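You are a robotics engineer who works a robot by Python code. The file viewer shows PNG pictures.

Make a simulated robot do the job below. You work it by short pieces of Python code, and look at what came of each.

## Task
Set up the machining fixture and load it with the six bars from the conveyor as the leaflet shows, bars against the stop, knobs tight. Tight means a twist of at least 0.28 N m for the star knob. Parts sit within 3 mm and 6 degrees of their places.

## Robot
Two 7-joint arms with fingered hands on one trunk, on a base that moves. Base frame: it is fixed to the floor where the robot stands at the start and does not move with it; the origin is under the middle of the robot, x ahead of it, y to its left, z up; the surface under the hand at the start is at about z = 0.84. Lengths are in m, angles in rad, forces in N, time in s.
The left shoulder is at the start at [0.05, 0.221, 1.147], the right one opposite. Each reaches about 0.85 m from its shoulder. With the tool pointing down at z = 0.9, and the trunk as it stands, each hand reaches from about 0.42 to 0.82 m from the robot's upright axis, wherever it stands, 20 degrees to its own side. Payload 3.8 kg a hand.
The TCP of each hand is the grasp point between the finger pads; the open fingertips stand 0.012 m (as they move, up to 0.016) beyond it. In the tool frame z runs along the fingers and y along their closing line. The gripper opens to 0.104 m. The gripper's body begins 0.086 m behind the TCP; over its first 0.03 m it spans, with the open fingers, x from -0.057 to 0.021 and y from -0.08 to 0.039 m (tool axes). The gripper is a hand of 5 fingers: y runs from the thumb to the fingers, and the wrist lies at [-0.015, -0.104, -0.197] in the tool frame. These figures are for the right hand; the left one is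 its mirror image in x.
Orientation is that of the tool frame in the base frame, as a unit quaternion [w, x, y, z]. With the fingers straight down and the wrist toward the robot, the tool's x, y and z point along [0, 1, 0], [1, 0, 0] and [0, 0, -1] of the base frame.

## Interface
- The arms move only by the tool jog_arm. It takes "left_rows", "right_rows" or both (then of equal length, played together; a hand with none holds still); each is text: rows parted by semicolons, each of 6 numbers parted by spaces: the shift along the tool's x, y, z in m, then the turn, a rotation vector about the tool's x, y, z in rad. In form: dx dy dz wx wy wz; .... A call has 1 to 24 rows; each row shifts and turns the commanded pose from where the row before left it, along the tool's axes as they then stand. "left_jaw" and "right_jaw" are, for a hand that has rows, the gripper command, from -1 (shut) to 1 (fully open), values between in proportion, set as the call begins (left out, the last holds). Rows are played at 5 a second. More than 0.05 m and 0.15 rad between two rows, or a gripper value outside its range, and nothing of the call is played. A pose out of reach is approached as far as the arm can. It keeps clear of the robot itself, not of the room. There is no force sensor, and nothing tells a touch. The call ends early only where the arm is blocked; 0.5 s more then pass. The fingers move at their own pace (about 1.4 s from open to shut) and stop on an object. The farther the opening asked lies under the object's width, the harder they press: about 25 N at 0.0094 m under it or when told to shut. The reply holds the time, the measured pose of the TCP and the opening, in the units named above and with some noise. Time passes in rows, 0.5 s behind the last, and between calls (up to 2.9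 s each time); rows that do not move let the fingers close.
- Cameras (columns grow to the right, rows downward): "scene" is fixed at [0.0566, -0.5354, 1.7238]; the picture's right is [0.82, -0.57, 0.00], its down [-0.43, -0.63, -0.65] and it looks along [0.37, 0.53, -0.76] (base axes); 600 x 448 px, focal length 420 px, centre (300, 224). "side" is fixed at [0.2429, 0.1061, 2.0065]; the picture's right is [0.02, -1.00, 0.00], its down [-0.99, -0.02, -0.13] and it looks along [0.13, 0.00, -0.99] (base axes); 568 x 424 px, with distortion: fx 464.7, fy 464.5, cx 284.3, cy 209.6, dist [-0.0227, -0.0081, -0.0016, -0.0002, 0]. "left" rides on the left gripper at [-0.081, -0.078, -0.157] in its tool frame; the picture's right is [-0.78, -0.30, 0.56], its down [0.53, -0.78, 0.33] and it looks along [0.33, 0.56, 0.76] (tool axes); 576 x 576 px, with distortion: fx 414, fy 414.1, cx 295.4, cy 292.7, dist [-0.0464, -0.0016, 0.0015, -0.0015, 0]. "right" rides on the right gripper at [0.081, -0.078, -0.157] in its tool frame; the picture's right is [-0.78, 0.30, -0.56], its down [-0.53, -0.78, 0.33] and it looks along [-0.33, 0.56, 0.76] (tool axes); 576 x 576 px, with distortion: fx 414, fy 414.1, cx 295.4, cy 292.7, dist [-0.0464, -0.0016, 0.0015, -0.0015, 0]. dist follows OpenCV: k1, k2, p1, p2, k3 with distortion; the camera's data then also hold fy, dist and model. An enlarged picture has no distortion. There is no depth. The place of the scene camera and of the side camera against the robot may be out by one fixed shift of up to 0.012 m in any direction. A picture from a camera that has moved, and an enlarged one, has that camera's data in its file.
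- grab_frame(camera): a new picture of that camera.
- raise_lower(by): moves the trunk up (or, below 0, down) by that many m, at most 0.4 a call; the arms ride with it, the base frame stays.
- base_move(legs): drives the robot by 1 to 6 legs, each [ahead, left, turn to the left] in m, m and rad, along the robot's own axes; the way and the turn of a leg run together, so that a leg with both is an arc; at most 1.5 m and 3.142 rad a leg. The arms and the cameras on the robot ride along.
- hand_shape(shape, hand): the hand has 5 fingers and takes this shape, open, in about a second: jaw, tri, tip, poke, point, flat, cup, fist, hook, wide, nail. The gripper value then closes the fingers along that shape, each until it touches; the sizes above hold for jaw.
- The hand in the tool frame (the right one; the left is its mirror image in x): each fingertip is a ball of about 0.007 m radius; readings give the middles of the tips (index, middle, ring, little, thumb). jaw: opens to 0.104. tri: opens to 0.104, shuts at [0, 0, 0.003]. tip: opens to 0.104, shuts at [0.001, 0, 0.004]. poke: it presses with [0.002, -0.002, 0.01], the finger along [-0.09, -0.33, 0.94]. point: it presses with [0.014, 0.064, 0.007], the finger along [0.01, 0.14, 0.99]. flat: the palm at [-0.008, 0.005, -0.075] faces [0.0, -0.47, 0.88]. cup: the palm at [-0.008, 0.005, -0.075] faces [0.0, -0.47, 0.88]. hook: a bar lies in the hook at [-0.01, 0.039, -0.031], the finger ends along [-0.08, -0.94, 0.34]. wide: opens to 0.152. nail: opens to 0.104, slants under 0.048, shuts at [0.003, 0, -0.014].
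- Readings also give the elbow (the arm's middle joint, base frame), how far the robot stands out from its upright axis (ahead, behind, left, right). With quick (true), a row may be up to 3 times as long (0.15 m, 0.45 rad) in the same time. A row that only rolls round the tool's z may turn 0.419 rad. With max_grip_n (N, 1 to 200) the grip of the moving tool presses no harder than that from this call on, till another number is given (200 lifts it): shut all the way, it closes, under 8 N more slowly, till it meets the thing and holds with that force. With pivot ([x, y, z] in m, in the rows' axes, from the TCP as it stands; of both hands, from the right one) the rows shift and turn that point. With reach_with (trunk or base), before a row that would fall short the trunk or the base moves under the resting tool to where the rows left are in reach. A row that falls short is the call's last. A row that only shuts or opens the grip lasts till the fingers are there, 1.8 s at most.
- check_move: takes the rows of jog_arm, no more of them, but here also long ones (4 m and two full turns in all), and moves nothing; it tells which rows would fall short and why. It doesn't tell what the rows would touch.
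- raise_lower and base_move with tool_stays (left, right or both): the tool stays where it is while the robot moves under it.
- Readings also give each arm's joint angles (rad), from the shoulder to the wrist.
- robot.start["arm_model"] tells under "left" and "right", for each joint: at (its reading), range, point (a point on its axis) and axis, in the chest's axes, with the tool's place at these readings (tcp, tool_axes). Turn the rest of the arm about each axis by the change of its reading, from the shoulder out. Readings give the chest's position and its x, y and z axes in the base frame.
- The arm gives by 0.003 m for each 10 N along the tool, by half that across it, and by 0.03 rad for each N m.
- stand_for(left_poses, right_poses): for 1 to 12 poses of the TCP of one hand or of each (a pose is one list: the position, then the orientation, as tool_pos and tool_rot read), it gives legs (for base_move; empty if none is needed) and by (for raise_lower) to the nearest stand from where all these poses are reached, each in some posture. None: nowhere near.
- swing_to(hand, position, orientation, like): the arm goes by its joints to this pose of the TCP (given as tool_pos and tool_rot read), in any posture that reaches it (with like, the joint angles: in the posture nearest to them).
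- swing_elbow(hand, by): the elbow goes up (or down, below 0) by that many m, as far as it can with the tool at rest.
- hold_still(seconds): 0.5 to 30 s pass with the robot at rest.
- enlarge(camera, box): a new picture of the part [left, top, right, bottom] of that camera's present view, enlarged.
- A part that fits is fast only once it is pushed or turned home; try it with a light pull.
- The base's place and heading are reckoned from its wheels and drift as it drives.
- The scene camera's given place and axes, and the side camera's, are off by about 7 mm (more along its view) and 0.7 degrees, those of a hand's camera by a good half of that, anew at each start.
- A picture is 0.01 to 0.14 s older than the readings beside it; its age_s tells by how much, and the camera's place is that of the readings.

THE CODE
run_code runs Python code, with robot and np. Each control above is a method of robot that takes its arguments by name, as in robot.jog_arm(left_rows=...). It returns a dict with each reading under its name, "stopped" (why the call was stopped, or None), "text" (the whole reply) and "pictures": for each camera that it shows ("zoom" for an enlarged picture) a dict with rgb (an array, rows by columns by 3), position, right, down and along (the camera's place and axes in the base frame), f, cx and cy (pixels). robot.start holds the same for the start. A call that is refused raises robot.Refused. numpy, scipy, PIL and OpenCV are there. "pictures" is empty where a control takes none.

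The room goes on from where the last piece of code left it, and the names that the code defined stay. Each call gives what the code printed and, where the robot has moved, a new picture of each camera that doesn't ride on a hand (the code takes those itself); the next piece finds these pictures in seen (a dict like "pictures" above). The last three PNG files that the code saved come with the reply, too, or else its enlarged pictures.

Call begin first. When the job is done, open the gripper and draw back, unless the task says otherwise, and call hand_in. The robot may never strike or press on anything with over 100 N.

Request:
begin()

```text
The code runs in /workdir/runs/start0.
clock: 0.0
left_tool_pos: [0.3765, 0.2779, 1.1318]
left_tool_rot: [0.0, 0.707, 0.707, 0.0]
left_finger_gap: 0.1037
left_shape: jaw
left_fingertips: [[-0.0065, 0.0573, 0.0034], [0.0111, 0.0589, 0.0043], [0.0282, 0.0604, 0.0003], [0.0426, 0.0567, -0.0193], [-0.0012, -0.0595, 0.0018]]
left_joint angles: [0.517, 1.709, 0.278, 2.351, 1.669, -1.482, 0.813]
left_elbow: [0.06, 0.5095, 1.203]
right_tool_pos: [0.4873, -0.0964, 1.107]
right_tool_rot: [-0.001, 0.707, 0.707, 0.0]
right_finger_gap: 0.1038
right_shape: jaw
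right_fingertips: [[0.0057, 0.0585, 0.0029], [-0.0109, 0.059, 0.0043], [-0.0284, 0.0589, 0.0001], [-0.0429, 0.057, -0.0191], [-0.0002, -0.0594, 0.0014]]
right_joint angles: [1.642, 0.686, -1.007, 2.011, -2.042, 1.836, -2.037]
right_elbow: [0.294, -0.387, 1.1453]
trunk travel left (down, up): [-0.225, 0.231]
robot x, y, heading: [-0.002, -0.0019, -0.0]
stands out: [0.563, 0.316, 0.581, 0.46]
chest position: [0.0105, 0.0002, 1.1538]
chest axes: [[0.99, 0.0, -0.141], [0.0, 1.0, -0.0001], [0.141, 0.0001, 0.99]]
at 0 s; pictures: scene, side
```

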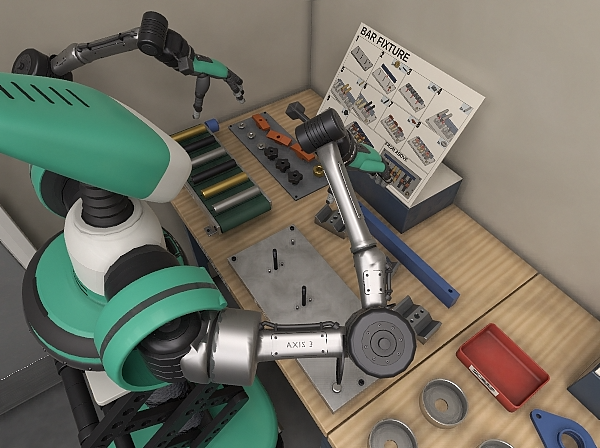

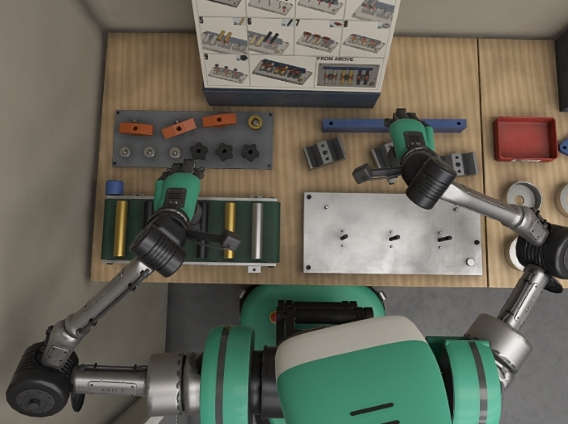

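```python
from PIL import Image
import json
def save(p,name):
    Image.fromarray(np.asarray(p['rgb']).astype(np.uint8)).save(name)
r=robot.enlarge(camera="scene",box=[320,15,495,215]); save(r['pictures']['zoom'],'a.png'); print({k:v for k,v in r['pictures']['zoom'].items() if k!='rgb'})
r=robot.enlarge(camera="side",box=[190,0,400,110]); save(r['pictures']['zoom'],'b.png')
print(r['text'])
print(robot.start.keys())
print(robot.start['arm_model'])
```

```text
{'position': array([ 0.0566, -0.5354,  1.7238]), 'right': array([ 0.8245, -0.5658,  0.    ]), 'down': array([-0.4309, -0.6279, -0.6481]), 'along': array([ 0.3667,  0.5344, -0.7615]), 'f': 941.7, 'cx': 59.2, 'cy': 468.2, 'age_s': 0.041}
2.69 times; it has an f, cx and cy of its own
dict_keys(['stopped', 'text', 'clock', 'left_tool_pos', 'left_tool_rot', 'left_finger_gap', 'left_shape', 'left_fingertips', 'left_joint angles', 'left_elbow', 'right_tool_pos', 'right_tool_rot', 'right_finger_gap', 'right_shape', 'right_fingertips', 'right_joint angles', 'right_elbow', 'trunk travel left (down, up)', 'robot x, y, heading', 'stands out', 'chest position', 'chest axes', 'pictures', 'arm_model'])
{'left': {'at': [0.51732, 1.70815, 0.27768, 2.35096, 1.66906, -1.48178, 0.8128], 'range': [[-1.15192, 2.96706], [-0.40143, 2.56563], [-2.56563, 2.56563], [0.03491, 2.51327], [-2.86234, 2.86234], [-2.00713, 2.00713], [-3.00197, 3.00197]], 'point': [[0.0397, 0.152, 0.0002], [0.0397, 0.221, 0.0002], [0.0338, 0.3078, 0.0107], [0.0407, 0.5092, 0.0561], [0.1112, 0.4533, 0.1177], [0.233, 0.292, 0.2119], [0.272, 0.292, 0.173]], 'axis': [[0.0, -1.0, -0.0001], [0.869, 0.0, 0.4948], [0.0678, -0.9906, -0.1191], [0.7096, 0.1317, -0.6922], [-0.5462, 0.7235, -0.4222], [-0.5126, -0.6873, -0.5146], [-0.7085, 0.0, 0.7057]], 'slides': [False, False,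 False, False, False, False, False], 'tcp': [0.3642, 0.277, 0.0313], 'tool_axes': [[0.0001, 1.0, 0.0002], [0.99, -0.0001, 0.1411], [0.1411, 0.0002, -0.99]]}, 'right': {'at': [1.64201, 0.68522, -1.00793, 2.00975, -2.04204, 1.83644, -2.0375], 'range': [[-1.15192, 2.96706], [-0.40143, 2.56563], [-2.56563, 2.56563], [0.03491, 2.51327], [-2.86234, 2.86234], [-2.00713, 2.00713], [-3.00197, 3.00197]], 'point': [[0.0397, -0.1521, 0.0002], [0.0397, -0.2212, 0.0002], [0.1074, -0.2766, 0.0051], [0.2799, -0.3866, 0.0332], [0.3195, -0.3049, 0.0936], [0.3463, -0.1127, 0.2036], [0.3853, -0.1127, 0.1647]], 'axis': [[0.0, -1.0, -0.0001], [0.0713, 0.0001, -0.9975], [0.7723, -0.6328, 0.0552], [-0.3972, -0.4133, 0.8194], [0.1205, 0.8617, 0.493], [-0.6303, 0.4501, -0.6326], [0.7084, 0.0, -0.7058]], 'slides': [False, False, False, False, False, False, False], 'tcp': [0.4776, -0.0977, 0.023], 'tool_axes': [[0.0001, 1.0, 0.0001], [0.99, -0.0001, 0.141], [0.141, 0.0001, -0.99]]}}
at 0 s; pictures: a.png, b.png
```

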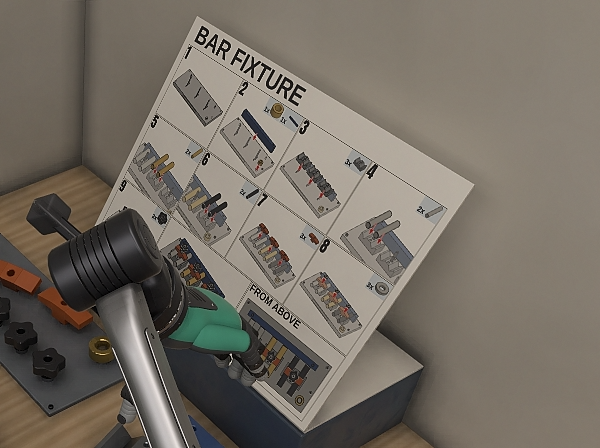

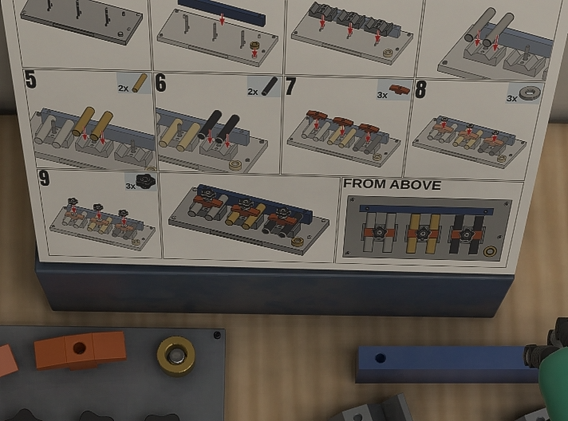

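```python
def zoom(cam,box,name=None):
    r=robot.enlarge(camera=cam,box=[int(b) for b in box]); p=r['pictures']['zoom']
    if name: save(p,name)
    return p
a=zoom('scene',[338,42,412,112],'a.png')
b=zoom('scene',[395,70,470,140],'b.png')
c=zoom('side',[305,50,390,95],'c.png')
```

```text
at 0 s; pictures: a.png, b.png, c.png
```

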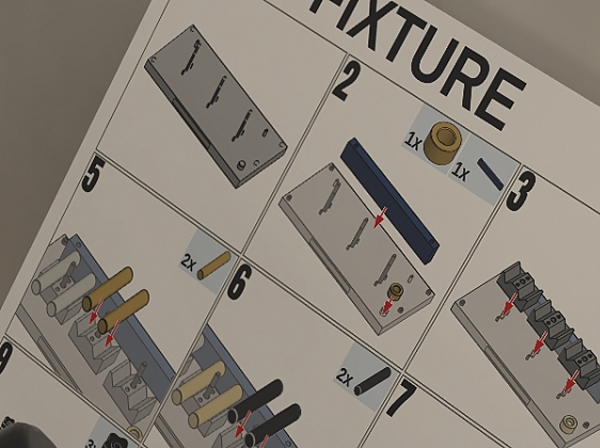

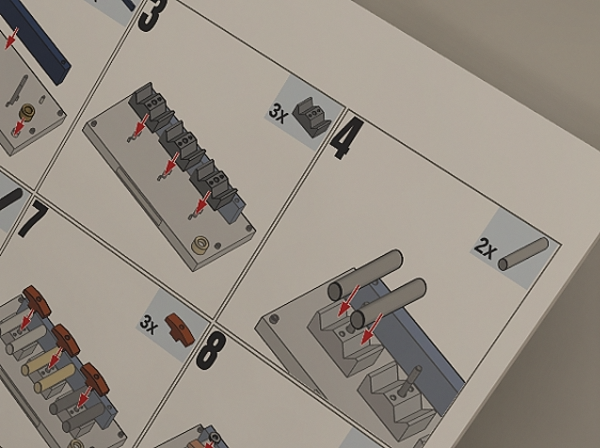

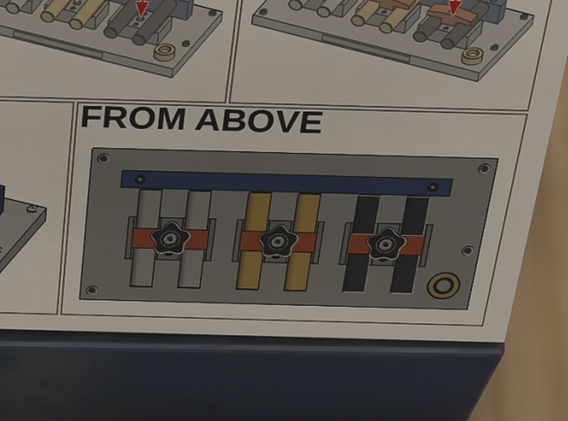

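```python
a=zoom('side',[100,100,290,180],'a.png')
b=zoom('side',[290,170,490,285],'b.png')
c=zoom('side',[290,105,490,195],'c.png')
```

```text
at 0 s; pictures: a.png, b.png, c.png
```

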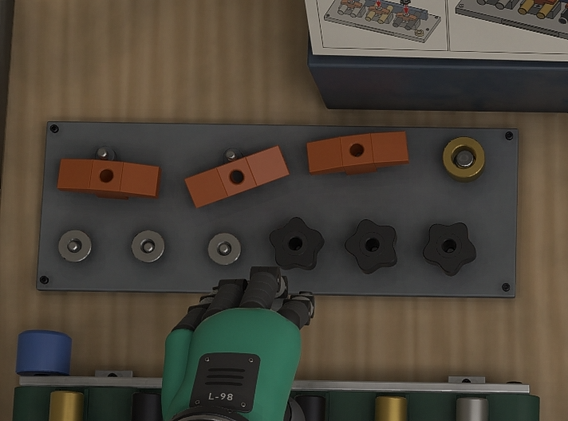

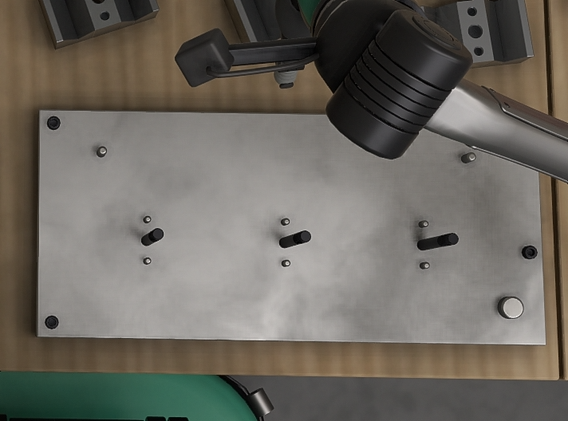

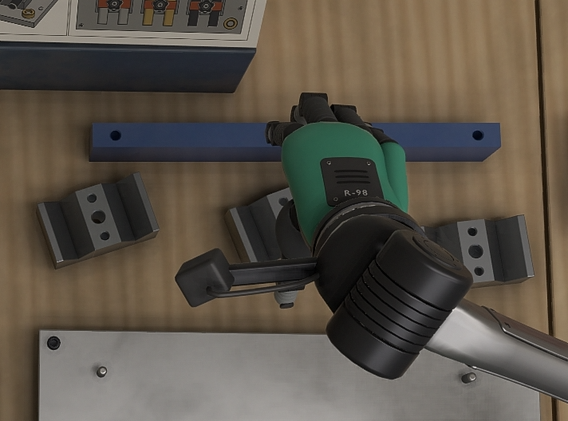

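```python
a=zoom('scene',[160,100,340,245],'a.png')
r=robot.grab_frame(camera='left'); save(r['pictures']['left'],'b.png'); print({k:v for k,v in r['pictures']['left'].items() if k!='rgb'})
r=robot.grab_frame(camera='right'); save(r['pictures']['right'],'c.png'); print({k:v for k,v in r['pictures']['right'].items() if k!='rgb'})
print({k:v for k,v in robot.start['pictures']['side'].items() if k!='rgb'})
```

```text
{'position': array([0.2979, 0.1961, 1.2897]), 'right': array([-0.2964, -0.7758, -0.557 ]), 'down': array([-0.7767,  0.5352, -0.3321]), 'along': array([ 0.5557,  0.3342, -0.7613]), 'f': 414.0, 'cx': 295.4, 'cy': 292.7, 'fy': 414.1, 'dist': array([-0.0464, -0.0016,  0.0015, -0.0015,  0.    ]), 'model': 'radial', 'age_s': 0.023}
{'position': array([ 0.4095, -0.0166,  1.2643]), 'right': array([ 0.2958, -0.7762,  0.5568]), 'down': array([-0.777 , -0.5345, -0.3323]), 'along': array([ 0.5555, -0.3344, -0.7614]), 'f': 414.0, 'cx': 295.4, 'cy': 292.7, 'fy': 414.1, 'dist': array([-0.0464, -0.0016,  0.0015, -0.0015,  0.    ]), 'model': 'radial', 'age_s': 0.039}
{'position': array([0.2429, 0.1061, 2.0065]), 'right': array([ 0.0184, -0.9998,  0.    ]), 'down': array([-0.9908, -0.0182, -0.1338]), 'along': array([ 0.1337,  0.0025, -0.991 ]), 'f': 464.7, 'cx': 284.3, 'cy': 209.6, 'fy': 464.5, 'dist': array([-0.0227, -0.0081, -0.0016, -0.0002,  0.    ]), 'model': 'radial', 'age_s': 0.024}
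at 0 s; pictures: a.png, b.png, c.png
```

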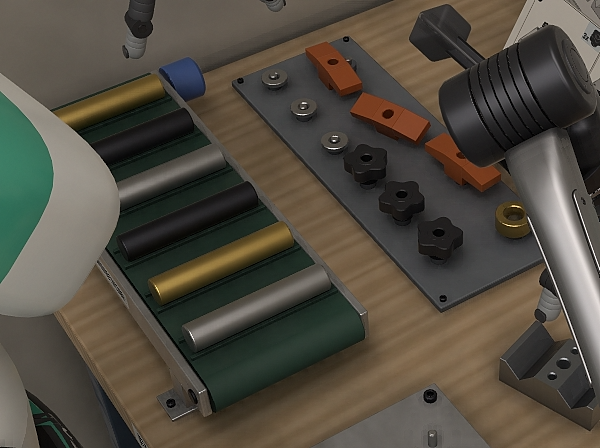

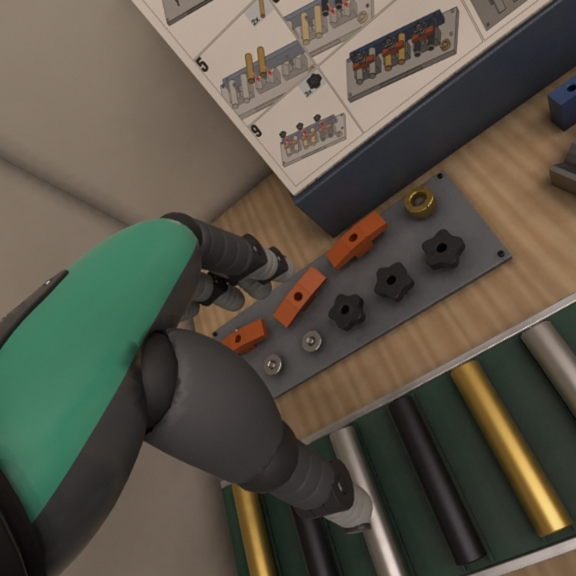

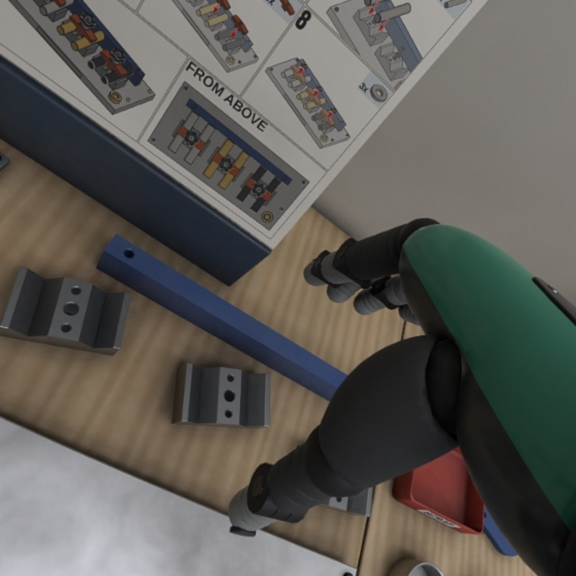

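```python
a=zoom('right',[140,50,320,240],'a.png')
b=zoom('left',[200,0,470,180],'b.png')
c=zoom('side',[198,20,310,98],'c.png')
```

```text
at 0 s; pictures: a.png, b.png, c.png
```

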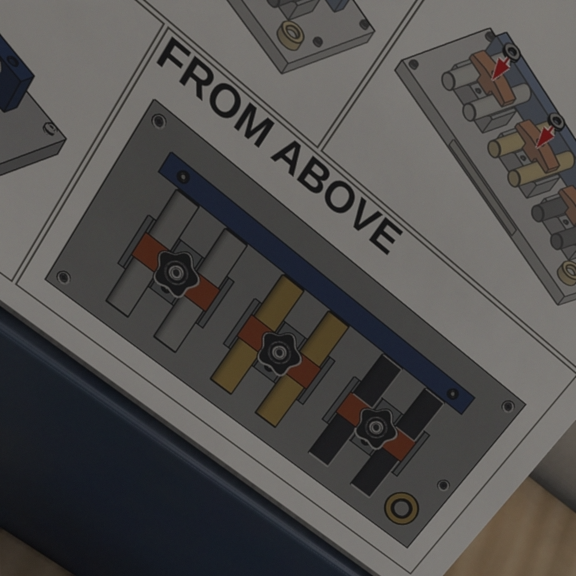

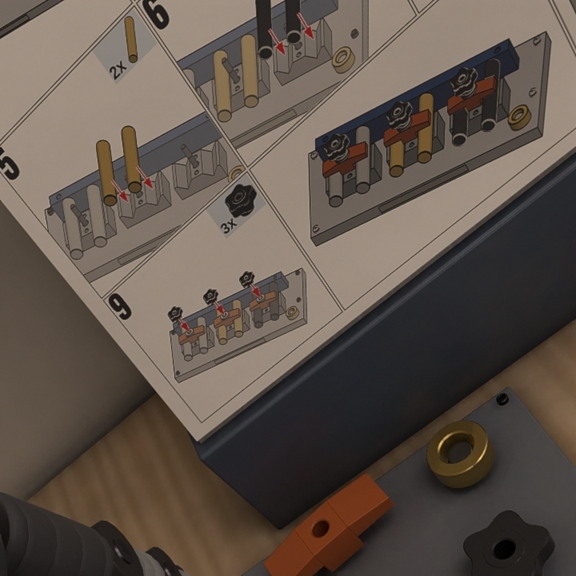

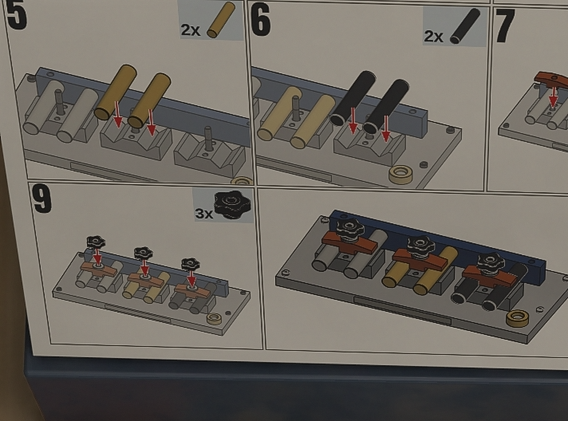

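```python
import time, cv2
from scipy.spatial.transform import Rotation as Rot
from scipy.optimize import least_squares
np.set_printoptions(precision=4,suppress=True,linewidth=160)
def q2R(q): return Rot.from_quat([q[1],q[2],q[3],q[0]]).as_matrix()
def R2q(R):
    q=Rot.from_matrix(R).as_quat(); return [float(q[3]),float(q[0]),float(q[1]),float(q[2])]
def rv(v): return Rot.from_rotvec(np.asarray(v,float)).as_matrix()
def Rz(a): return rv([0,0,a])
R0=np.array([[0,1,0],[1,0,0],[0,0,-1.]]).T
def camR(p):
    M=np.array([p['right'],p['down'],p['along']]).T
    U,_,Vt=np.linalg.svd(M); return U@Vt
def undist(p,uv):
    uv=np.atleast_2d(np.asarray(uv,float))
    fy=p.get('fy',p['f'])
    if 'dist' in p and p['dist'] is not None:
        K=np.array([[p['f'],0,p['cx']],[0,fy,p['cy']],[0,0,1]])
        return cv2.undistortPoints(uv.reshape(-1,1,2),K,np.asarray(p['dist'],float)).reshape(-1,2)
    return np.c_[(uv[:,0]-p['cx'])/p['f'],(uv[:,1]-p['cy'])/fy]
def ray(p,uv):
    n=undist(p,uv); d=np.c_[n,np.ones(len(n))]@camR(p).T
    return d/np.linalg.norm(d,axis=1,keepdims=True)
def onz(p,uv,z):
    d=ray(p,uv); o=np.asarray(p['position']); t=(z-o[2])/d[:,2]
    P=o+d*t[:,None]
    return P[0] if np.ndim(uv)==1 else P
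def proj(p,P):
    P2=np.atleast_2d(np.asarray(P,float)); c=(P2-np.asarray(p['position']))@camR(p)
    x=c[:,0]/c[:,2]; y=c[:,1]/c[:,2]
    if 'dist' in p and p['dist'] is not None:
        k1,k2,p1,p2,k3=p['dist']; r2=x*x+y*y; g=1+k1*r2+k2*r2*r2+k3*r2**3
        x,y=x*g+2*p1*x*y+p2*(r2+2*x*x), y*g+p1*(r2+2*y*y)+2*p2*x*y
    uv=np.c_[x*p['f']+p['cx'],y*p.get('fy',p['f'])+p['cy']]
    return uv[0] if np.ndim(P)==1 else uv
def tri(obs):
    A=np.zeros((3,3)); b=np.zeros(3)
    for p,uv in obs:
        d=ray(p,uv)[0]; M=np.eye(3)-np.outer(d,d); A+=M; b+=M@np.asarray(p['position'])
    X=np.linalg.solve(A,b)
    return X,[float(np.linalg.norm(np.cross(X-p['position'],ray(p,uv)[0]))) for p,uv in obs]
S=robot.start['pictures']['side']; C=robot.start['pictures']['scene']
for n,a,b in [('stud1 top',(345,233),(275,251)),('stud2 top',(397,235),(304,288)),('dowelL',(326,207),(293,240)),('screw',(309,197),(292,228)),('screw2',(308,267),(233,258)),('bush',(256,122),(318,169))]:
    print(n,tri([(S,a),(C,b)]))
# arm model
AM=robot.start['arm_model']
def fk(hand,q,full=False):
    m=AM[hand]; T=np.eye(4); pts=[]; axs=[]
    for i in range(7):
        ax=np.array(m['axis'][i]); ax=ax/np.linalg.norm(ax); pt=np.array(m['point'][i])
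        pts.append(T[:3,:3]@pt+T[:3,3]); axs.append(T[:3,:3]@ax)
        Ri=rv(ax*(q[i]-m['at'][i])); Ti=np.eye(4); Ti[:3,:3]=Ri; Ti[:3,3]=pt-Ri@pt
        T=T@Ti
    p=T[:3,:3]@np.array(m['tcp'])+T[:3,3]; R=T[:3,:3]@np.array(m['tool_axes']).T
    return (p,R,np.array(pts),np.array(axs)) if full else (p,R)
st=robot.start
cp=np.array(st['chest position']); cR=np.array(st['chest axes']).T
for h in ['left','right']:
    p,R=fk(h,st[h+'_joint angles']); print(cp+cR@p, st[h+'_tool_pos'], cR@R)
help(robot.jog_arm)
print([m for m in dir(robot) if not m.startswith('_')])
```

```text
stud1 top (array([ 0.334 , -0.0301,  0.9549]), [0.000275213283793514, 0.0002752132837934748])
stud2 top (array([ 0.3318, -0.1482,  0.9558]), [0.0006833290165150824, 0.0006833290165147635])
dowelL (array([0.4035, 0.0076, 0.9042]), [0.003989300935109649, 0.003989300935109632])
screw (array([0.4282, 0.0483, 0.8938]), [0.003426720698816165, 0.003426720698816127])
screw2 (array([0.2585, 0.0494, 0.8952]), [0.002302568243839089, 0.0023025682438390076])
bush (array([0.6092, 0.1816, 0.9049]), [0.0019442875234868572, 0.0019442875234871187])
[0.3754 0.2773 1.1334] [0.3765, 0.2779, 1.1318] [[-0.0004  1.     -0.    ]
 [ 1.      0.0004  0.001 ]
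 [ 0.001  -0.     -1.    ]]
[ 0.4864 -0.0975  1.1096] [0.4873, -0.0964, 1.107] [[ 0.      1.      0.0013]
 [ 1.      0.      0.0009]
 [ 0.0009  0.0013 -1.    ]]
Help on function call in module __main__:

call(**given)

['Refused', 'start']
at 0 s; pictures: none, as the robot has not moved
```

```python
a=zoom('side',[296,185,372,280],'a.png')
b=zoom('scene',[215,215,335,320],'b.png')
c=zoom('scene',[0,200,330,448],'c.png')
za,zb=a,b
print(onz(S,(167,300),0.0),onz(S,(167,330),0.0))
print({k:v for k,v in a.items() if k!='rgb'},a['rgb'].shape)
print({k:v for k,v in b.items() if k!='rgb'},b['rgb'].shape)
```

```text
[0.1157 0.6033 0.    ] [-0.0093  0.5972  0.    ]
{'position': array([0.2429, 0.1061, 2.0065]), 'right': array([ 0.0184, -0.9998,  0.    ]), 'down': array([-0.9908, -0.0182, -0.1338]), 'along': array([ 0.1337,  0.0025, -0.991 ]), 'f': 2056.1, 'cx': 63.6, 'cy': 108.8, 'age_s': 0.024} (421, 568, 3)
{'position': array([ 0.0566, -0.5354,  1.7238]), 'right': array([ 0.8245, -0.5658,  0.    ]), 'down': array([-0.4309, -0.6279, -0.6481]), 'along': array([ 0.3667,  0.5344, -0.7615]), 'f': 1793.7, 'cx': 406.7, 'cy': 38.4, 'age_s': 0.041} (448, 600, 3)
at 0 s; pictures: a.png, b.png, c.png
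```

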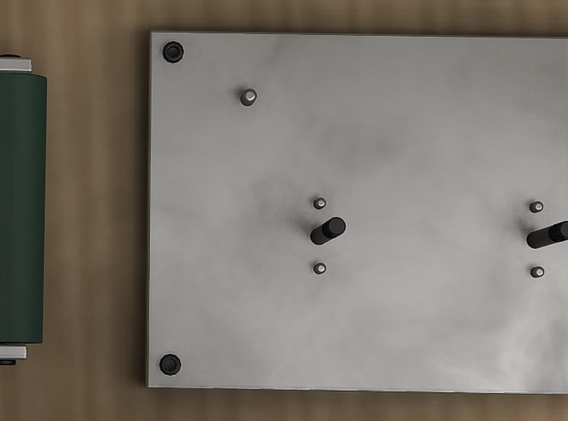

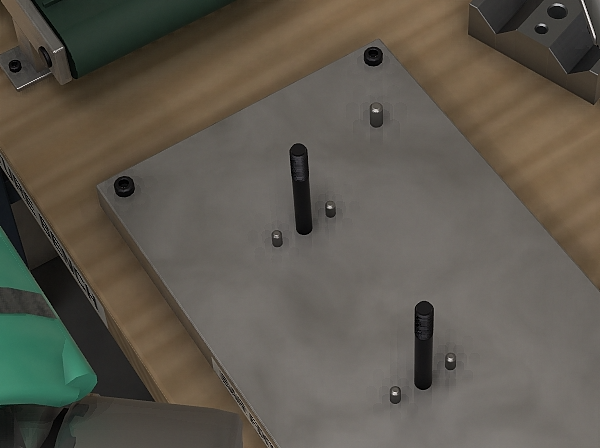

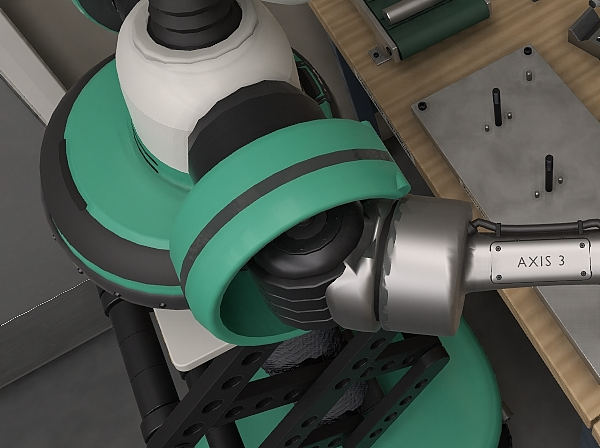

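```python
for n,a,b in [('stud1 top',(336,226),(299,150)),('stud2 top',(560,230),(424,308)),('dowelL',(250,96),(376,107)),('screw',(174,51),(373,53)),('screw2',(171,364),(124,183)),('d1far',(321,202),(330,205)),('d1near',(321,268),(277,234)),('corner',(152,32),(380,39)),('corner2',(148,387),(97,186))]:
    print(n,tri([(za,a),(zb,b)]))
LIM={h:np.array(AM[h]['range']) for h in AM}
def ik(hand,p,R,q0,cp,cR,w=1e-3,iters=80):
    pc=cR.T@(np.asarray(p)-cp); Rc=cR.T@R; q=np.array(q0,float); lo,hi=LIM[hand].T
    for it in range(iters):
        pp,RR,pts,axs=fk(hand,q,True)
        e=np.r_[pc-pp,0.3*Rot.from_matrix(Rc@RR.T).as_rotvec()]
        if np.linalg.norm(e)<2e-4: break
        J=np.r_[np.cross(axs,pp-pts).T,0.3*axs.T]
        free=np.ones(7,bool)
        for k in range(3):
            Jf=J*free
            dq=Jf.T@np.linalg.solve(Jf@Jf.T+w*np.eye(6),e)
            bad=((q<=lo+1e-6)&(dq<0))|((q>=hi-1e-6)&(dq>0))
            if not bad.any(): break
            free&=~bad
        dq*=min(1,0.4/max(1e-9,abs(dq).max()))
        q=np.clip(q+dq,lo,hi)
    return q,np.linalg.norm(e),cp+cR@pts[3]
def rowsfor(p,R,p2,R2,lin=0.04,ang=0.12,n=None):
    dp=np.asarray(p2)-p; w=Rot.from_matrix(R.T@R2).as_rotvec()
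    if n is None: n=max(1,int(np.ceil(max(np.linalg.norm(dp)/lin,np.linalg.norm(w)/ang))))
    rows=[]; Rc=R.copy()
    for i in range(n):
        rows.append(np.r_[Rc.T@dp/n,w/n]); Rc=Rc@rv(w/n)
    return rows
def txt(rows): return '; '.join(' '.join('%.6f'%x for x in r) for r in rows)
p=np.array(st['right_tool_pos']); R=q2R(st['right_tool_rot'])
r=robot.check_move(right_rows=txt(rowsfor(p,R,[0.33,-0.15,0.97],R0)))
print(r['text'])
r=robot.stand_for(right_poses=[[0.33,-0.15,0.9]+R2q(R0),[0.33,-0.03,0.9]+R2q(R0),[0.33,-0.27,0.9]+R2q(R0),[0.6,-0.17,0.88]+R2q(R0)])
print(r['text'])
```

```text
stud1 top (array([ 0.3292, -0.032 ,  0.9624]), [0.003179587912013445, 0.0031795879120134008])
stud2 top (array([ 0.3297, -0.1471,  0.958 ]), [0.003267773254842125, 0.0032677732548419326])
dowelL (array([0.4034, 0.007 , 0.9049]), [0.003214448148889608, 0.0032144481488895686])
screw (array([0.4287, 0.048 , 0.8963]), [0.0031331580964251444, 0.00313315809642529])
screw2 (array([0.2589, 0.0479, 0.8967]), [0.003200895122999633, 0.00320089512299967])
d1far (array([ 0.3467, -0.0321,  0.8983]), [0.002696137604898716, 0.0026961376048987083])
d1near (array([ 0.3114, -0.0322,  0.8989]), [0.0030759155956152323, 0.0030759155956153125])
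corner (array([0.4408, 0.0596, 0.8897]), [0.0037728102044719924, 0.003772810204472096])
corner2 (array([0.2467, 0.0597, 0.8897]), [0.003430646426341358, 0.003430646426341273])
right hand would fall short: row 5, 6 (row 5: joint 4 at its end (1 is at the shoulder); short by 0.037 m and 0.0 rad; the last pose is in reach with the trunk moved by 0.15 m; with reach_with the robot looks for a place from which the rows are in reach)
right fingertips at the last pose, as now bent (base frame): [[0.388, -0.145, 0.968], [0.389, -0.162, 0.967], [0.389, -0.179, 0.971], [0.387, -0.194, 0.99], [0.271, -0.151, 0.969]]
legs: []
by: 0.1
at 0 s; pictures: scene, side
```

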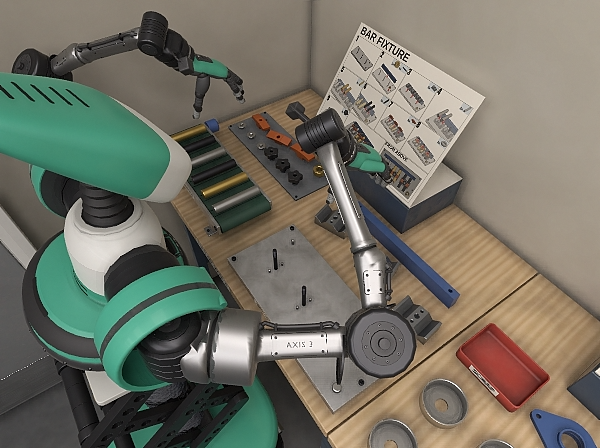

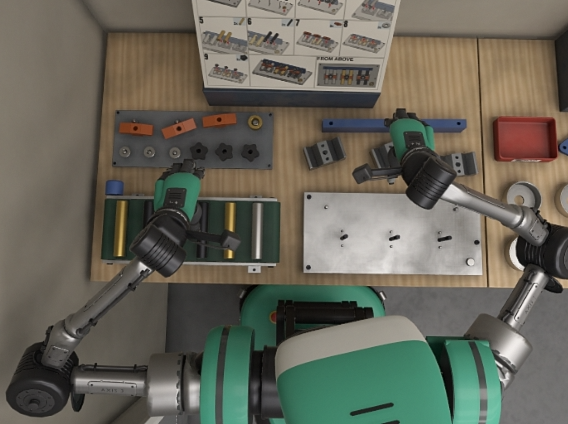

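```python
rng=np.random.default_rng(0)
def sols(hand,p,R,cp,cR,n=30):
    out=[]; lo,hi=LIM[hand].T
    for i in range(n):
        q,e,el=ik(hand,p,R,lo+(hi-lo)*rng.uniform(0.1,0.9,7),cp,cR)
        if e<1e-3: out.append((q,el,np.min(np.minimum(q-lo,hi-q))))
    return out
t=time.time()
for q,el,m in sorted(sols('left',st['left_tool_pos'],R0,cp,cR,40),key=lambda s:s[1][2]): print(q,el,round(m,2))
print(time.time()-t)
```

```text
[ 0.9667  1.1262 -0.0211  2.3512  1.3629 -1.9947  0.781 ] [0.1627 0.4846 1.0846] 0.01
[ 1.1706  1.4578 -0.3177  2.3512 -1.5977  1.6924 -2.324 ] [0.1004 0.5104 1.1508] 0.16
[ 1.5455  1.5139 -0.7104  2.3511  1.576  -1.6346  0.8185] [0.0889 0.5117 1.1646] 0.16
[ 1.6027  1.5172 -0.7687  2.351   1.5783 -1.6305  0.8186] [0.0881 0.5118 1.1656] 0.16
[ 2.0822  1.5313 -1.2551  2.3507 -1.55    1.6069 -2.3235] [0.0834 0.5119 1.1713] 0.16
[ 2.1611  1.5321 -1.3351  2.3511  1.5928 -1.604   0.8184] [0.0829 0.5119 1.172 ] 0.16
[-0.9127  1.6089  1.7385  2.3509  1.5947 -1.6019  0.8183] [0.0825 0.5119 1.1725] 0.16
[ 2.592   1.5322 -1.7704  2.3507  1.6014 -1.5891  0.8179] [0.0799 0.5119 1.1757] 0.16
[-0.3805  1.6109  1.2005  2.3512  1.6051 -1.5831  0.818 ] [0.0788 0.5119 1.1771] 0.16
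[-0.3346  1.6115  1.1544  2.3512 -1.5355  1.5812 -2.3239] [0.0784 0.5119 1.1775] 0.16
[ 2.9671  1.5264 -2.1498  2.3513  1.6096 -1.574   0.8173] [0.0769 0.5119 1.1792] 0.0
[ 0.2953  1.6454  0.5113  2.3511 -1.5111  1.5374 -2.3264] [0.0698 0.5114 1.1881] 0.16
[ 0.3775  1.6585  0.4249  2.3513  1.6378 -1.524   0.8145] [0.0673 0.5111 1.1914] 0.16
[ 0.4978  1.6922  0.2947  2.3513  1.6562 -1.4915  0.8121] [0.0611 0.5101 1.1994] 0.16
[ 0.5685  1.7295  0.2134  2.3513  1.676  -1.4564  0.8086] [0.0545 0.5086 1.2081] 0.16
[ 0.6549  1.8522  0.0929  2.3513  1.7415 -1.3447  0.7929] [0.0344 0.501  1.2358] 0.16
[ 0.6619  2.4057 -0.0783  2.3512  2.1178 -0.8726  0.5978] [-0.0315  0.419   1.3495] 0.16
[ 0.6589  2.4331 -0.0843  2.3511  2.1434 -0.8514  0.58  ] [-0.0335  0.4131  1.3543] 0.13
[ 0.6532  2.4855 -0.096   2.3511 -0.9469  0.8117 -2.5983] [-0.037   0.4016  1.3631] 0.08
[ 0.6435  2.5586 -0.1117  2.3511  2.273  -0.7592  0.4853] [-0.0409  0.3847  1.3747] 0.01
2.165336847305298
at 0 s; pictures: none, as the robot has not moved
```

```python
last=dict(st)
def upd(r):
    global last
    for k,v in r.items():
        if k!='pictures': last[k]=v
    if r.get('stopped'): print('STOPPED:',r['stopped'])
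    return r
r=upd(robot.raise_lower(by=0.15)); print(r['text'])
A=[]
for i in range(5):
    r=upd(robot.hold_still(seconds=0.5)); A.append(np.r_[r['right_tool_pos'],r['right_tool_rot'],r['right_joint angles'],r['chest position']])
print(np.array(A))
```

```text
clock: 2.4
left_tool_pos: [0.3771, 0.2769, 1.2787]
left_tool_rot: [-0.003, 0.707, 0.707, -0.001]
left_finger_gap: 0.1037
left_shape: jaw
left_fingertips: [[-0.0065, 0.0573, 0.0034], [0.0111, 0.0589, 0.0043], [0.0282, 0.0604, 0.0003], [0.0426, 0.0567, -0.0193], [-0.0012, -0.0595, 0.0018]]
left_joint angles: [0.239, 1.922, 0.284, 2.26, 1.724, -1.25, 0.785]
left_elbow: [0.0205, 0.4917, 1.4168]
right_tool_pos: [0.4891, -0.0988, 1.2555]
right_tool_rot: [-0.002, 0.707, 0.707, 0.001]
right_finger_gap: 0.1038
right_shape: jaw
right_fingertips: [[0.0057, 0.0585, 0.0029], [-0.0109, 0.059, 0.0043], [-0.0284, 0.0589, 0.0001], [-0.0429, 0.057, -0.0191], [-0.0002, -0.0594, 0.0014]]
right_joint angles: [1.649, 0.705, -1.19, 1.892, -1.991, 1.677, -2.061]
right_elbow: [0.251, -0.3898, 1.3273]
trunk travel left (down, up): [-0.375, 0.081]
robot x, y, heading: [-0.002, -0.0019, -0.0]
stands out: [0.564, 0.316, 0.57, 0.462]
chest position: [-0.0236, 0.0003, 1.302]
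chest axes: [[0.9998, 0.0, -0.0206], [0.0, 1.0, -0.0001], [0.0206, 0.0001, 0.9998]]
[[ 0.4889 -0.0973  1.2561 -0.002   0.707   0.707   0.002   1.649   0.705  -1.189   1.892  -1.991   1.679  -2.061  -0.0256  0.0002  1.3031]
 [ 0.4888 -0.0973  1.2563 -0.002   0.707   0.707   0.002   1.649   0.705  -1.189   1.892  -1.991   1.679  -2.061  -0.0256  0.0002  1.3032]
 [ 0.489  -0.0974  1.2564 -0.002   0.707   0.707   0.002   1.651   0.705  -1.189   1.892  -1.991   1.679  -2.061  -0.0255  0.0002  1.3032]
 [ 0.489  -0.0974  1.2564 -0.002   0.707   0.707   0.002   1.651   0.705  -1.189   1.892  -1.991   1.679  -2.061  -0.0255  0.0002  1.3032]
 [ 0.489  -0.0974  1.2565 -0.002   0.707   0.707   0.002   1.651   0.705  -1.189   1.892  -1.991   1.679  -2.061  -0.0255  0.0002  1.3032]]
at 5 s; pictures: scene, side
```

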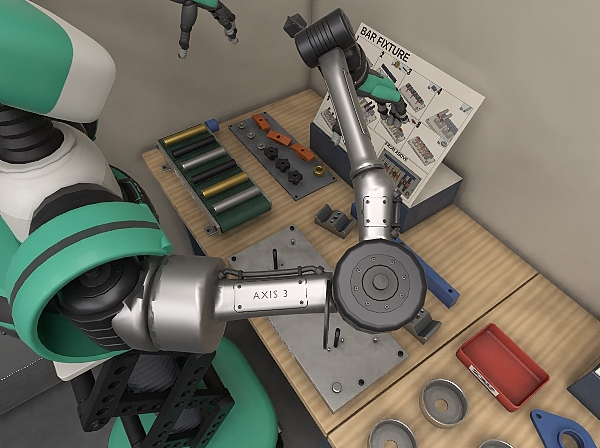

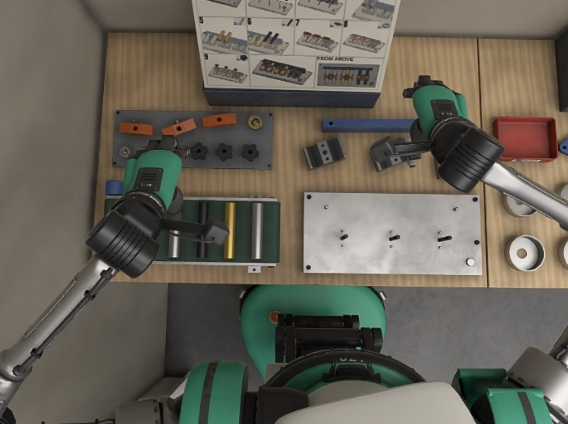

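```python
def chest(): return np.array(last['chest position']),np.array(last['chest axes']).T
def RY(deg): return Rz(np.radians(deg))@R0
def yawmap(hand,p,q0=None,rng_=range(-180,181,15)):
    cp,cR=chest(); s=''
    q0=np.array(last[hand+'_joint angles']) if q0 is None else q0
    res={}
    for sign in (1,-1):
        q=q0.copy()
        for y in range(0,sign*181,sign*15):
            q2,e,el=ik(hand,p,RY(y),q,cp,cR,iters=60)
            res[y]=e<1e-3
            if e<0.03: q=q2
    return ''.join(('#' if res[y] else '.') if y%90 else ('O' if res[y] else 'x') for y in sorted(res))
T={'rail':(0.6,-0.16,0.89),'blk1':(0.53,0.01,0.89),'blk3':(0.49,-0.32,0.89),'st1':(0.33,-0.03,0.91),'st2':(0.33,-0.147,0.91),'st3':(0.33,-0.262,0.91),'st1hi':(0.33,-0.03,1.0),'st3hi':(0.33,-0.262,1.0),'pin':(0.27,-0.33,0.9),'bush':(0.61,0.18,0.9),'knob3':(0.53,0.19,0.9),'knob1':(0.53,0.32,0.9),'wash1':(0.53,0.49,0.89),'clamp1':(0.59,0.47,0.9),'bar1':(0.34,0.48,0.92),'bar3':(0.34,0.35,0.92),'bar6':(0.34,0.16,0.92)}
for n,p in T.items():
    print('%7s'%n,'L',yawmap('left',p),' R',yawmap('right',p))
```

```text
rail L x.....x.....x.....x.....x  R x.....x#####O##...x.....x
   blk1 L x.....x.....x.....x.....x  R x.....x#####O###..x.....x
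   blk3 L x.....x.....x.....x.....x  R x#####O#####O#....x.....x
    st1 L x.....x.....x.....x.....x  R O#####O#####O#####x.....x
    st2 L x.....x.....x.....x.....x  R O#####O#####O.###.x.....x
    st3 L x.....x.....x.....x.....x  R O#####O####.x##...x.....x
  st1hi L x.....x.....x.....x.....x  R O#####O#####O#####x.....x
  st3hi L x.....x.....x.....x.....x  R O#####O###..x#####O.....x
    pin L x.....x.....x.....x.....x  R O#####O##...x#####O#....x
   bush L x.....x.....x.....x.....x  R x.....x.....x.....x.....x
  knob3 L x.....x.....x.....x.....x  R x.....x.....O###..x.....x
  knob1 L x.....x.....O.....x.....x  R x.....x.....x.....x.....x
  wash1 L x.....x..###O#####O##...x  R x.....x.....x.....x.....x
 clamp1 L x.....x...##O#####O.....x  R x.....x.....x.....x.....x
   bar1 L O....#O#####O#####O####.x  R x.....x.....x.....x.....x
   bar3 L O#####O#####O#####O##...x  R x.....x.....x.....x.....x
   bar6 L x...##O#####O.....x.....x  R x.....x.####O#####x##...x
at 5 s; pictures: none, as the robot has not moved
```

```python
cp,cR=chest()
for n,y in [('bush',0),('bush',-30),('st1',-45),('st3',-45),('st3',-90),('knob3',0),('bar6',-90),('bar1',-90)]:
    ss=sols('left',T[n],RY(y),cp,cR,25)
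    print(n,y,len(ss))
    for q,el,m in sorted(ss,key=lambda s:-s[2])[:3]: print('   ',q,el,round(m,2))
```

```text
bush 0 14
    [ 1.3868  0.6063 -1.8793  1.2796  0.8752 -0.7078  1.1245] [0.2632 0.3645 1.2421] 0.69
    [ 0.587   0.2687 -0.4354  1.2796  0.2341 -1.103   0.3586] [0.19   0.2868 1.0768] 0.67
    [ 0.5657  0.2195 -0.364   1.2794  0.1874 -1.1129  0.3061] [0.1871 0.2746 1.0714] 0.62
bush -30 15
    [ 0.9745  0.6128 -1.1524  1.1492  1.1519 -0.7576 -0.0767] [0.2289 0.3671 1.1655] 1.01
    [ 0.9245  0.5922 -1.0583  1.1495  1.1008 -0.7948 -0.1017] [0.225  0.3629 1.1555] 0.99
    [ 0.8017  0.515  -0.8073  1.1501  0.9588 -0.8947 -0.1814] [0.2153 0.3465 1.1293] 0.92
st1 -45 12
    [ 1.4642  0.5375 -2.089   2.1034  0.4588 -0.8344  1.2987] [0.2743 0.3487 1.2549] 0.41
    [ 1.5107  0.5134 -2.134   2.1035  0.4528 -0.8157  1.3508] [0.2788 0.3429 1.2657] 0.41
    [ 0.812   0.6514 -1.4536  2.1036  0.4375 -1.0558  0.7465] [0.1947 0.375  1.1295] 0.41
st3 -45 9
    [ 1.0994 -0.1568 -1.7241  1.412   0.5477 -1.0477  1.0398] [0.2625 0.1468 1.1648] 0.24
    [ 1.2344 -0.1858 -1.8466  1.4119 -2.499   0.9789 -1.9831] [0.2755 0.1393 1.1969] 0.22
    [ 1.3353 -0.2191 -1.9384  1.4115  0.7111 -0.9202  1.2485] [0.2816 0.1308 1.2219] 0.18
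st3 -90 9
    [ 0.9278 -0.1298 -1.4202  1.2393  1.0602 -0.936  -0.3109] [0.2423 0.1544 1.1303] 0.27
    [ 1.3523 -0.1713 -1.9162  1.2398  1.5413 -0.571  -0.1637] [0.2869 0.144  1.2261] 0.23
    [ 0.7531 -0.1744 -1.2149  1.2397 -2.2681  1.0677  2.723 ] [0.2112 0.1433 1.0994] 0.23
knob3 0 13
    [ 1.0582  0.8573 -1.4821  1.6733  0.5848 -0.9316  1.13  ] [0.1994 0.4228 1.1966] 0.84
    [ 0.9878  0.8511 -1.3917  1.6734  0.5676 -0.9545  1.0867] [0.1938 0.4217 1.1855] 0.84
    [ 0.6217  0.7336 -0.9012  1.6735  0.4469 -1.0784  0.8261] [0.161  0.3996 1.1215] 0.84
bar6 -90 15
    [ 0.9886  1.1765 -1.453   1.9816 -1.4025  0.8335  2.1301] [0.131  0.4796 1.2267] 0.53
    [ 1.0811  1.1788 -1.558   1.9818 -1.3728  0.8019  2.1228] [0.1357 0.4798 1.2353] 0.53
    [ 0.2622  0.9466 -0.5789  1.982  -1.6975  1.2037  2.1395] [0.0824 0.4488 1.1302] 0.53
bar1 -90 21
    [ 1.3094  1.4349 -1.8215  1.2908 -0.7791  1.2587  1.1185] [0.0774 0.5067 1.2768] 0.74
    [ 1.0878  1.4381 -1.5654  1.29   -0.8233  1.2784  1.1376] [0.0738 0.5068 1.2701] 0.73
    [ 1.0236  1.4378 -1.4915  1.29   -0.8359  1.284   1.1429] [0.0728 0.5068 1.2682] 0.72
at 5 s; pictures: none, as the robot has not moved
```

```python
def margin(hand,q):
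    lo,hi=LIM[hand].T; return np.minimum(q-lo,hi-q)
def best(hand,p,R,q0,wq=0.02,elz=None):
    # posture optimisation: reach pose, keep clear of limits, stay near q0
    cp,cR=chest(); lo,hi=LIM[hand].T; pc=cR.T@(np.asarray(p)-cp); Rc=cR.T@R
    def f(q):
        pp,RR=fk(hand,q); m=margin(hand,q)
        return np.r_[100*(pc-pp),30*Rot.from_matrix(Rc@RR.T).as_rotvec(),wq*(q-q0),0.6*np.maximum(0,0.6-m)]
    s=least_squares(f,np.clip(q0,lo+1e-3,hi-1e-3),bounds=(lo,hi),max_nfev=60)
    q=s.x; pp,RR,pts,axs=fk(hand,q,True)
    return q,np.linalg.norm(s.fun[:6])/100,cp+cR@pts[3]
QL=np.array([1.05,0.7,-1.45,1.7,0.55,-0.95,1.0]); QRa=np.array(last['right_joint angles']); QRb=np.array([1.05,0.7,-1.45,1.7,0.55,-0.95,1.0])
def scan(hand,p,q0,ys):
    for sign in (1,-1):
        q=q0.copy(); out=[]
        for y in [y for y in ys if y*sign>=0][::sign]:
            q2,e,el=best(hand,p,RY(y),q)
            print('  ',y,np.round(q2,2),'err %.3f'%e,'marg %.2f'%margin(hand,q2).min(),np.round(el,2))
            if e<0.02: q=q2
print('R a st2'); scan('right',(0.33,-0.147,0.95),QRa,list(range(-180,181,30)))
print('R b st2'); scan('right',(0.33,-0.147,0.95),QRb,list(range(-180,181,30)))
print('L st2'); scan('left',(0.33,-0.147,0.95),QL,list(range(-180,181,30)))
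```

```text
R a st2
   0 [ 1.41  1.08 -2.02  2.45 -2.79  1.27 -1.46] err 0.000 marg 0.07 [ 0.17 -0.47  1.26]
   30 [ 0.47  1.25 -1.02  2.41 -2.6   0.93 -2.4 ] err 0.000 marg 0.11 [ 0.08 -0.49  1.2 ]
   60 [ 1.84  1.2  -2.39  2.27 -2.    0.43 -3.  ] err 0.001 marg 0.00 [ 0.14 -0.49  1.31]
   90 [ 1.95  0.86 -2.57  2.25 -2.15  0.28 -3.  ] err 0.078 marg 0.00 [ 0.21 -0.43  1.35]
   120 [ 1.94  0.58 -2.57  2.26 -2.34  0.26 -3.  ] err 0.154 marg 0.00 [ 0.26 -0.37  1.37]
   150 [ 2.54 -0.18 -2.57  2.21 -2.86 -0.52 -2.3 ] err 0.188 marg 0.00 [ 0.2  -0.15  1.52]
   180 [ 2.67 -0.4  -2.57  2.21 -2.86 -0.7  -2.73] err 0.176 marg 0.00 [ 0.16 -0.09  1.52]
   0 [ 1.41  1.08 -2.02  2.45 -2.79  1.27 -1.46] err 0.000 marg 0.07 [ 0.17 -0.47  1.26]
   -30 [ 1.61  0.76 -2.17  2.37 -2.51  1.59 -0.82] err 0.000 marg 0.15 [ 0.24 -0.4   1.29]
   -60 [ 1.71  0.52 -2.2   2.21 -2.07  1.66 -0.32] err 0.000 marg 0.31 [ 0.28 -0.35  1.32]
   -90 [ 1.75  0.41 -2.2   2.01 -1.68  1.64  0.02] err 0.000 marg 0.36 [ 0.29 -0.32  1.33]
   -120 [ 1.71  0.42 -2.16  1.84 -1.4   1.64  0.29] err 0.000 marg 0.37 [ 0.29 -0.32  1.32]
   -150 [ 1.65  0.51 -2.1   1.72 -1.2   1.6   0.59] err 0.000 marg 0.41 [ 0.28 -0.34  1.3 ]
   -180 [ 1.59  0.65 -2.01  1.69 -1.08  1.5   0.91] err 0.000 marg 0.51 [ 0.26 -0.38  1.29]
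R b st2
   0 [ 0.94  1.13 -1.55  2.45  0.3  -1.33  1.49] err 0.000 marg 0.07 [ 0.14 -0.47  1.21]
   30 [ 1.08  1.29 -1.65  2.41  0.52 -0.85  0.93] err 0.000 marg 0.11 [ 0.11 -0.49  1.25]
   60 [ 1.21  1.31 -1.71  2.27  1.17 -0.61 -0.03] err 0.000 marg 0.25 [ 0.11 -0.5   1.26]
   90 [ 1.19  1.21 -1.61  2.08  1.76 -0.81 -0.92] err 0.000 marg 0.44 [ 0.13 -0.48  1.25]
   120 [ 1.2   1.04 -1.57  1.89  1.94 -1.15 -1.43] err 0.000 marg 0.62 [ 0.17 -0.46  1.24]
   150 [ 1.34  0.86 -1.7   1.75  1.99 -1.41 -1.83] err 0.000 marg 0.60 [ 0.22 -0.42  1.25]
   180 [ 1.59  0.65 -2.01  1.69  2.06 -1.5  -2.23] err 0.000 marg 0.51 [ 0.26 -0.38  1.29]
   0 [ 0.94  1.13 -1.55  2.45  0.3  -1.33  1.49] err 0.000 marg 0.07 [ 0.14 -0.47  1.21]
   -30 [ 1.48  0.81 -2.06  2.37  0.58 -1.64  2.25] err 0.000 marg 0.14 [ 0.23 -0.42  1.27]
   -60 [ 1.56  0.6  -2.07  2.21  0.98 -1.78  2.75] err 0.000 marg 0.23 [ 0.27 -0.37  1.28]
   -90 [ 1.29  0.6  -1.74  2.    1.12 -2.01  3.  ] err 0.009 marg 0.00 [ 0.26 -0.36  1.22]
   -120 [ 1.14  0.62 -1.5   1.68  1.25 -2.01  3.  ] err 0.084 marg 0.00 [ 0.24 -0.37  1.19]
   -150 [ 1.86  0.23 -2.57  1.37  2.46 -1.47  3.  ] err 0.109 marg 0.00 [ 0.3  -0.27  1.35]
   -180 [ 1.2  -0.08 -2.57  0.03  2.61 -2.01  3.  ] err 0.163 marg 0.00 [ 0.27 -0.18  1.17]
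L st2
   0 [ 1.4  -0.06 -1.89  1.77  0.71 -1.55  1.98] err 0.000 marg 0.34 [0.3  0.18 1.24]
   30 [ 1.52 -0.28 -1.97  1.54  1.08 -1.67  2.43] err 0.000 marg 0.12 [0.29 0.11 1.27]
   60 [ 1.44 -0.4  -1.93  1.24  1.28 -1.84  2.73] err 0.000 marg 0.00 [0.27 0.08 1.25]
   90 [ 1.26 -0.4  -1.72  1.01  1.25 -2.01  3.  ] err 0.015 marg 0.00 [0.26 0.08 1.21]
   120 [ 1.14 -0.4  -1.46  0.67  1.16 -2.01  3.  ] err 0.087 marg 0.00 [0.25 0.08 1.19]
   150 [ 1.1  -0.4  -1.01  0.36  0.96 -2.01  3.  ] err 0.163 marg 0.00 [0.25 0.08 1.19]
   180 [ 1.27 -0.4   2.57  0.21 -2.21 -1.82  3.  ] err 0.225 marg 0.00 [0.27 0.12 1.19]
   0 [ 1.4  -0.06 -1.89  1.77  0.71 -1.55  1.98] err 0.000 marg 0.34 [0.3  0.18 1.24]
   -30 [ 1.12  0.18 -1.66  1.89  0.46 -1.34  1.28] err 0.000 marg 0.59 [0.27 0.25 1.17]
   -60 [ 1.22  0.29 -1.7   1.87  0.74 -0.94  0.74] err 0.000 marg 0.64 [0.28 0.28 1.19]
   -90 [ 1.27  0.29 -1.69  1.72  1.31 -0.77 -0.13] err 0.000 marg 0.69 [0.29 0.28 1.21]
   -120 [ 1.2   0.18 -1.57  1.47  1.71 -1.04 -0.95] err 0.000 marg 0.58 [0.28 0.24 1.19]
   -150 [ 1.23 -0.02 -1.57  1.16  1.89 -1.37 -1.52] err 0.000 marg 0.38 [0.29 0.19 1.2 ]
   -180 [ 1.39 -0.28 -1.84  0.85  2.15 -1.58 -2.07] err 0.000 marg 0.12 [0.28 0.11 1.24]
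at 5 s; pictures: none, as the robot has not moved
```

```python
def pose(h): return np.array(last[h+'_tool_pos']),q2R(last[h+'_tool_rot'])
def yawof(R):
    M=R@R0.T; return np.degrees(np.arctan2(M[1,0]-M[0,1],M[0,0]+M[1,1]))
def show(h):
    p,R=pose(h); y=yawof(R); t=np.degrees(Rot.from_matrix(R@RY(y).T).as_rotvec())
    print(h,p,'yaw %.2f tilt %.2f %.2f'%(y,t[0],t[1]),'gap',last[h+'_finger_gap'],'q',np.round(last[h+'_joint angles'],2),'t',last['clock'])
def jog(h,rows,jaw=None,**kw):
    r=None
    for i in range(0,len(rows),24):
        a={h+'_rows':txt(rows[i:i+24])}
        if jaw is not None: a[h+'_jaw']=float(jaw)
        r=upd(robot.jog_arm(**a,**kw))
        if r.get('stopped'): break
    return r
r=jog('right',[np.zeros(6)]); print(r['text']); print(r['pictures'].keys())
for i in range(3):
    jog('right',[np.zeros(6)]); show('right')
jog('right',[[0,-0.03,0.03,0,0,0]]*2); show('right')
for i in range(3):
    jog('right',[np.zeros(6)]); show('right')
```

```text
clock: 5.2
left_tool_pos: [0.376, 0.277, 1.2816]
left_tool_rot: [-0.002, 0.707, 0.707, -0.001]
left_finger_gap: 0.1037
left_shape: jaw
left_fingertips: [[-0.0065, 0.0573, 0.0034], [0.0111, 0.0589, 0.0043], [0.0282, 0.0604, 0.0003], [0.0426, 0.0567, -0.0193], [-0.0012, -0.0595, 0.0018]]
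left_joint angles: [0.243, 1.922, 0.286, 2.26, 1.726, -1.251, 0.785]
left_elbow: [0.0188, 0.4917, 1.412]
right_tool_pos: [0.489, -0.0974, 1.2565]
right_tool_rot: [-0.002, 0.707, 0.707, 0.002]
right_finger_gap: 0.1038
right_shape: jaw
right_fingertips: [[0.0057, 0.0585, 0.0029], [-0.0109, 0.059, 0.0043], [-0.0284, 0.0589, 0.0001], [-0.0429, 0.057, -0.0191], [-0.0002, -0.0594, 0.0014]]
right_joint angles: [1.651, 0.705, -1.189, 1.892, -1.99, 1.679, -2.061]
right_elbow: [0.251, -0.3898, 1.3273]
right joints allow a turn about the tool's z of: [2.094, -0.698]
trunk travel left (down, up): [-0.375, 0.081]
robot x, y, heading: [-0.002, -0.0019, -0.0]
stands out: [0.564, 0.316, 0.57, 0.462]
chest position: [-0.0255, 0.0002, 1.3032]
chest axes: [[0.9998, 0.0, -0.02], [0.0, 1.0, 0.0], [0.02, 0.0, 0.9998]]
dict_keys([])
right [ 0.489  -0.0974  1.2565] yaw 0.00 tilt 0.32 0.00 gap 0.1038 q [ 1.65  0.7  -1.19  1.89 -1.99  1.68 -2.06] t 5.5
right [ 0.489  -0.0974  1.2566] yaw 0.00 tilt 0.32 0.00 gap 0.1038 q [ 1.65  0.7  -1.19  1.89 -1.99  1.68 -2.06] t 5.8
right [ 0.489  -0.0974  1.2566] yaw 0.00 tilt 0.32 0.00 gap 0.1038 q [ 1.65  0.7  -1.19  1.89 -1.99  1.68 -2.06] t 6.1
right [ 0.4267 -0.098   1.1987] yaw 0.00 tilt -0.16 0.00 gap 0.1036 q [ 1.55  0.83 -1.23  2.19 -2.05  1.68 -1.88] t 7.1
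right [ 0.426  -0.098   1.1982] yaw 0.00 tilt -0.08 0.08 gap 0.1036 q [ 1.55  0.82 -1.23  2.19 -2.04  1.68 -1.88] t 7.5
right [ 0.427  -0.098   1.1977] yaw 0.00 tilt -0.24 0.08 gap 0.1036 q [ 1.55  0.82 -1.23  2.19 -2.04  1.68 -1.88] t 7.8
right [ 0.4267 -0.0982  1.1978] yaw 0.00 tilt -0.08 0.08 gap 0.1036 q [ 1.55  0.82 -1.23  2.19 -2.04  1.68 -1.88] t 8.1
at 8 s; pictures: scene, side
```

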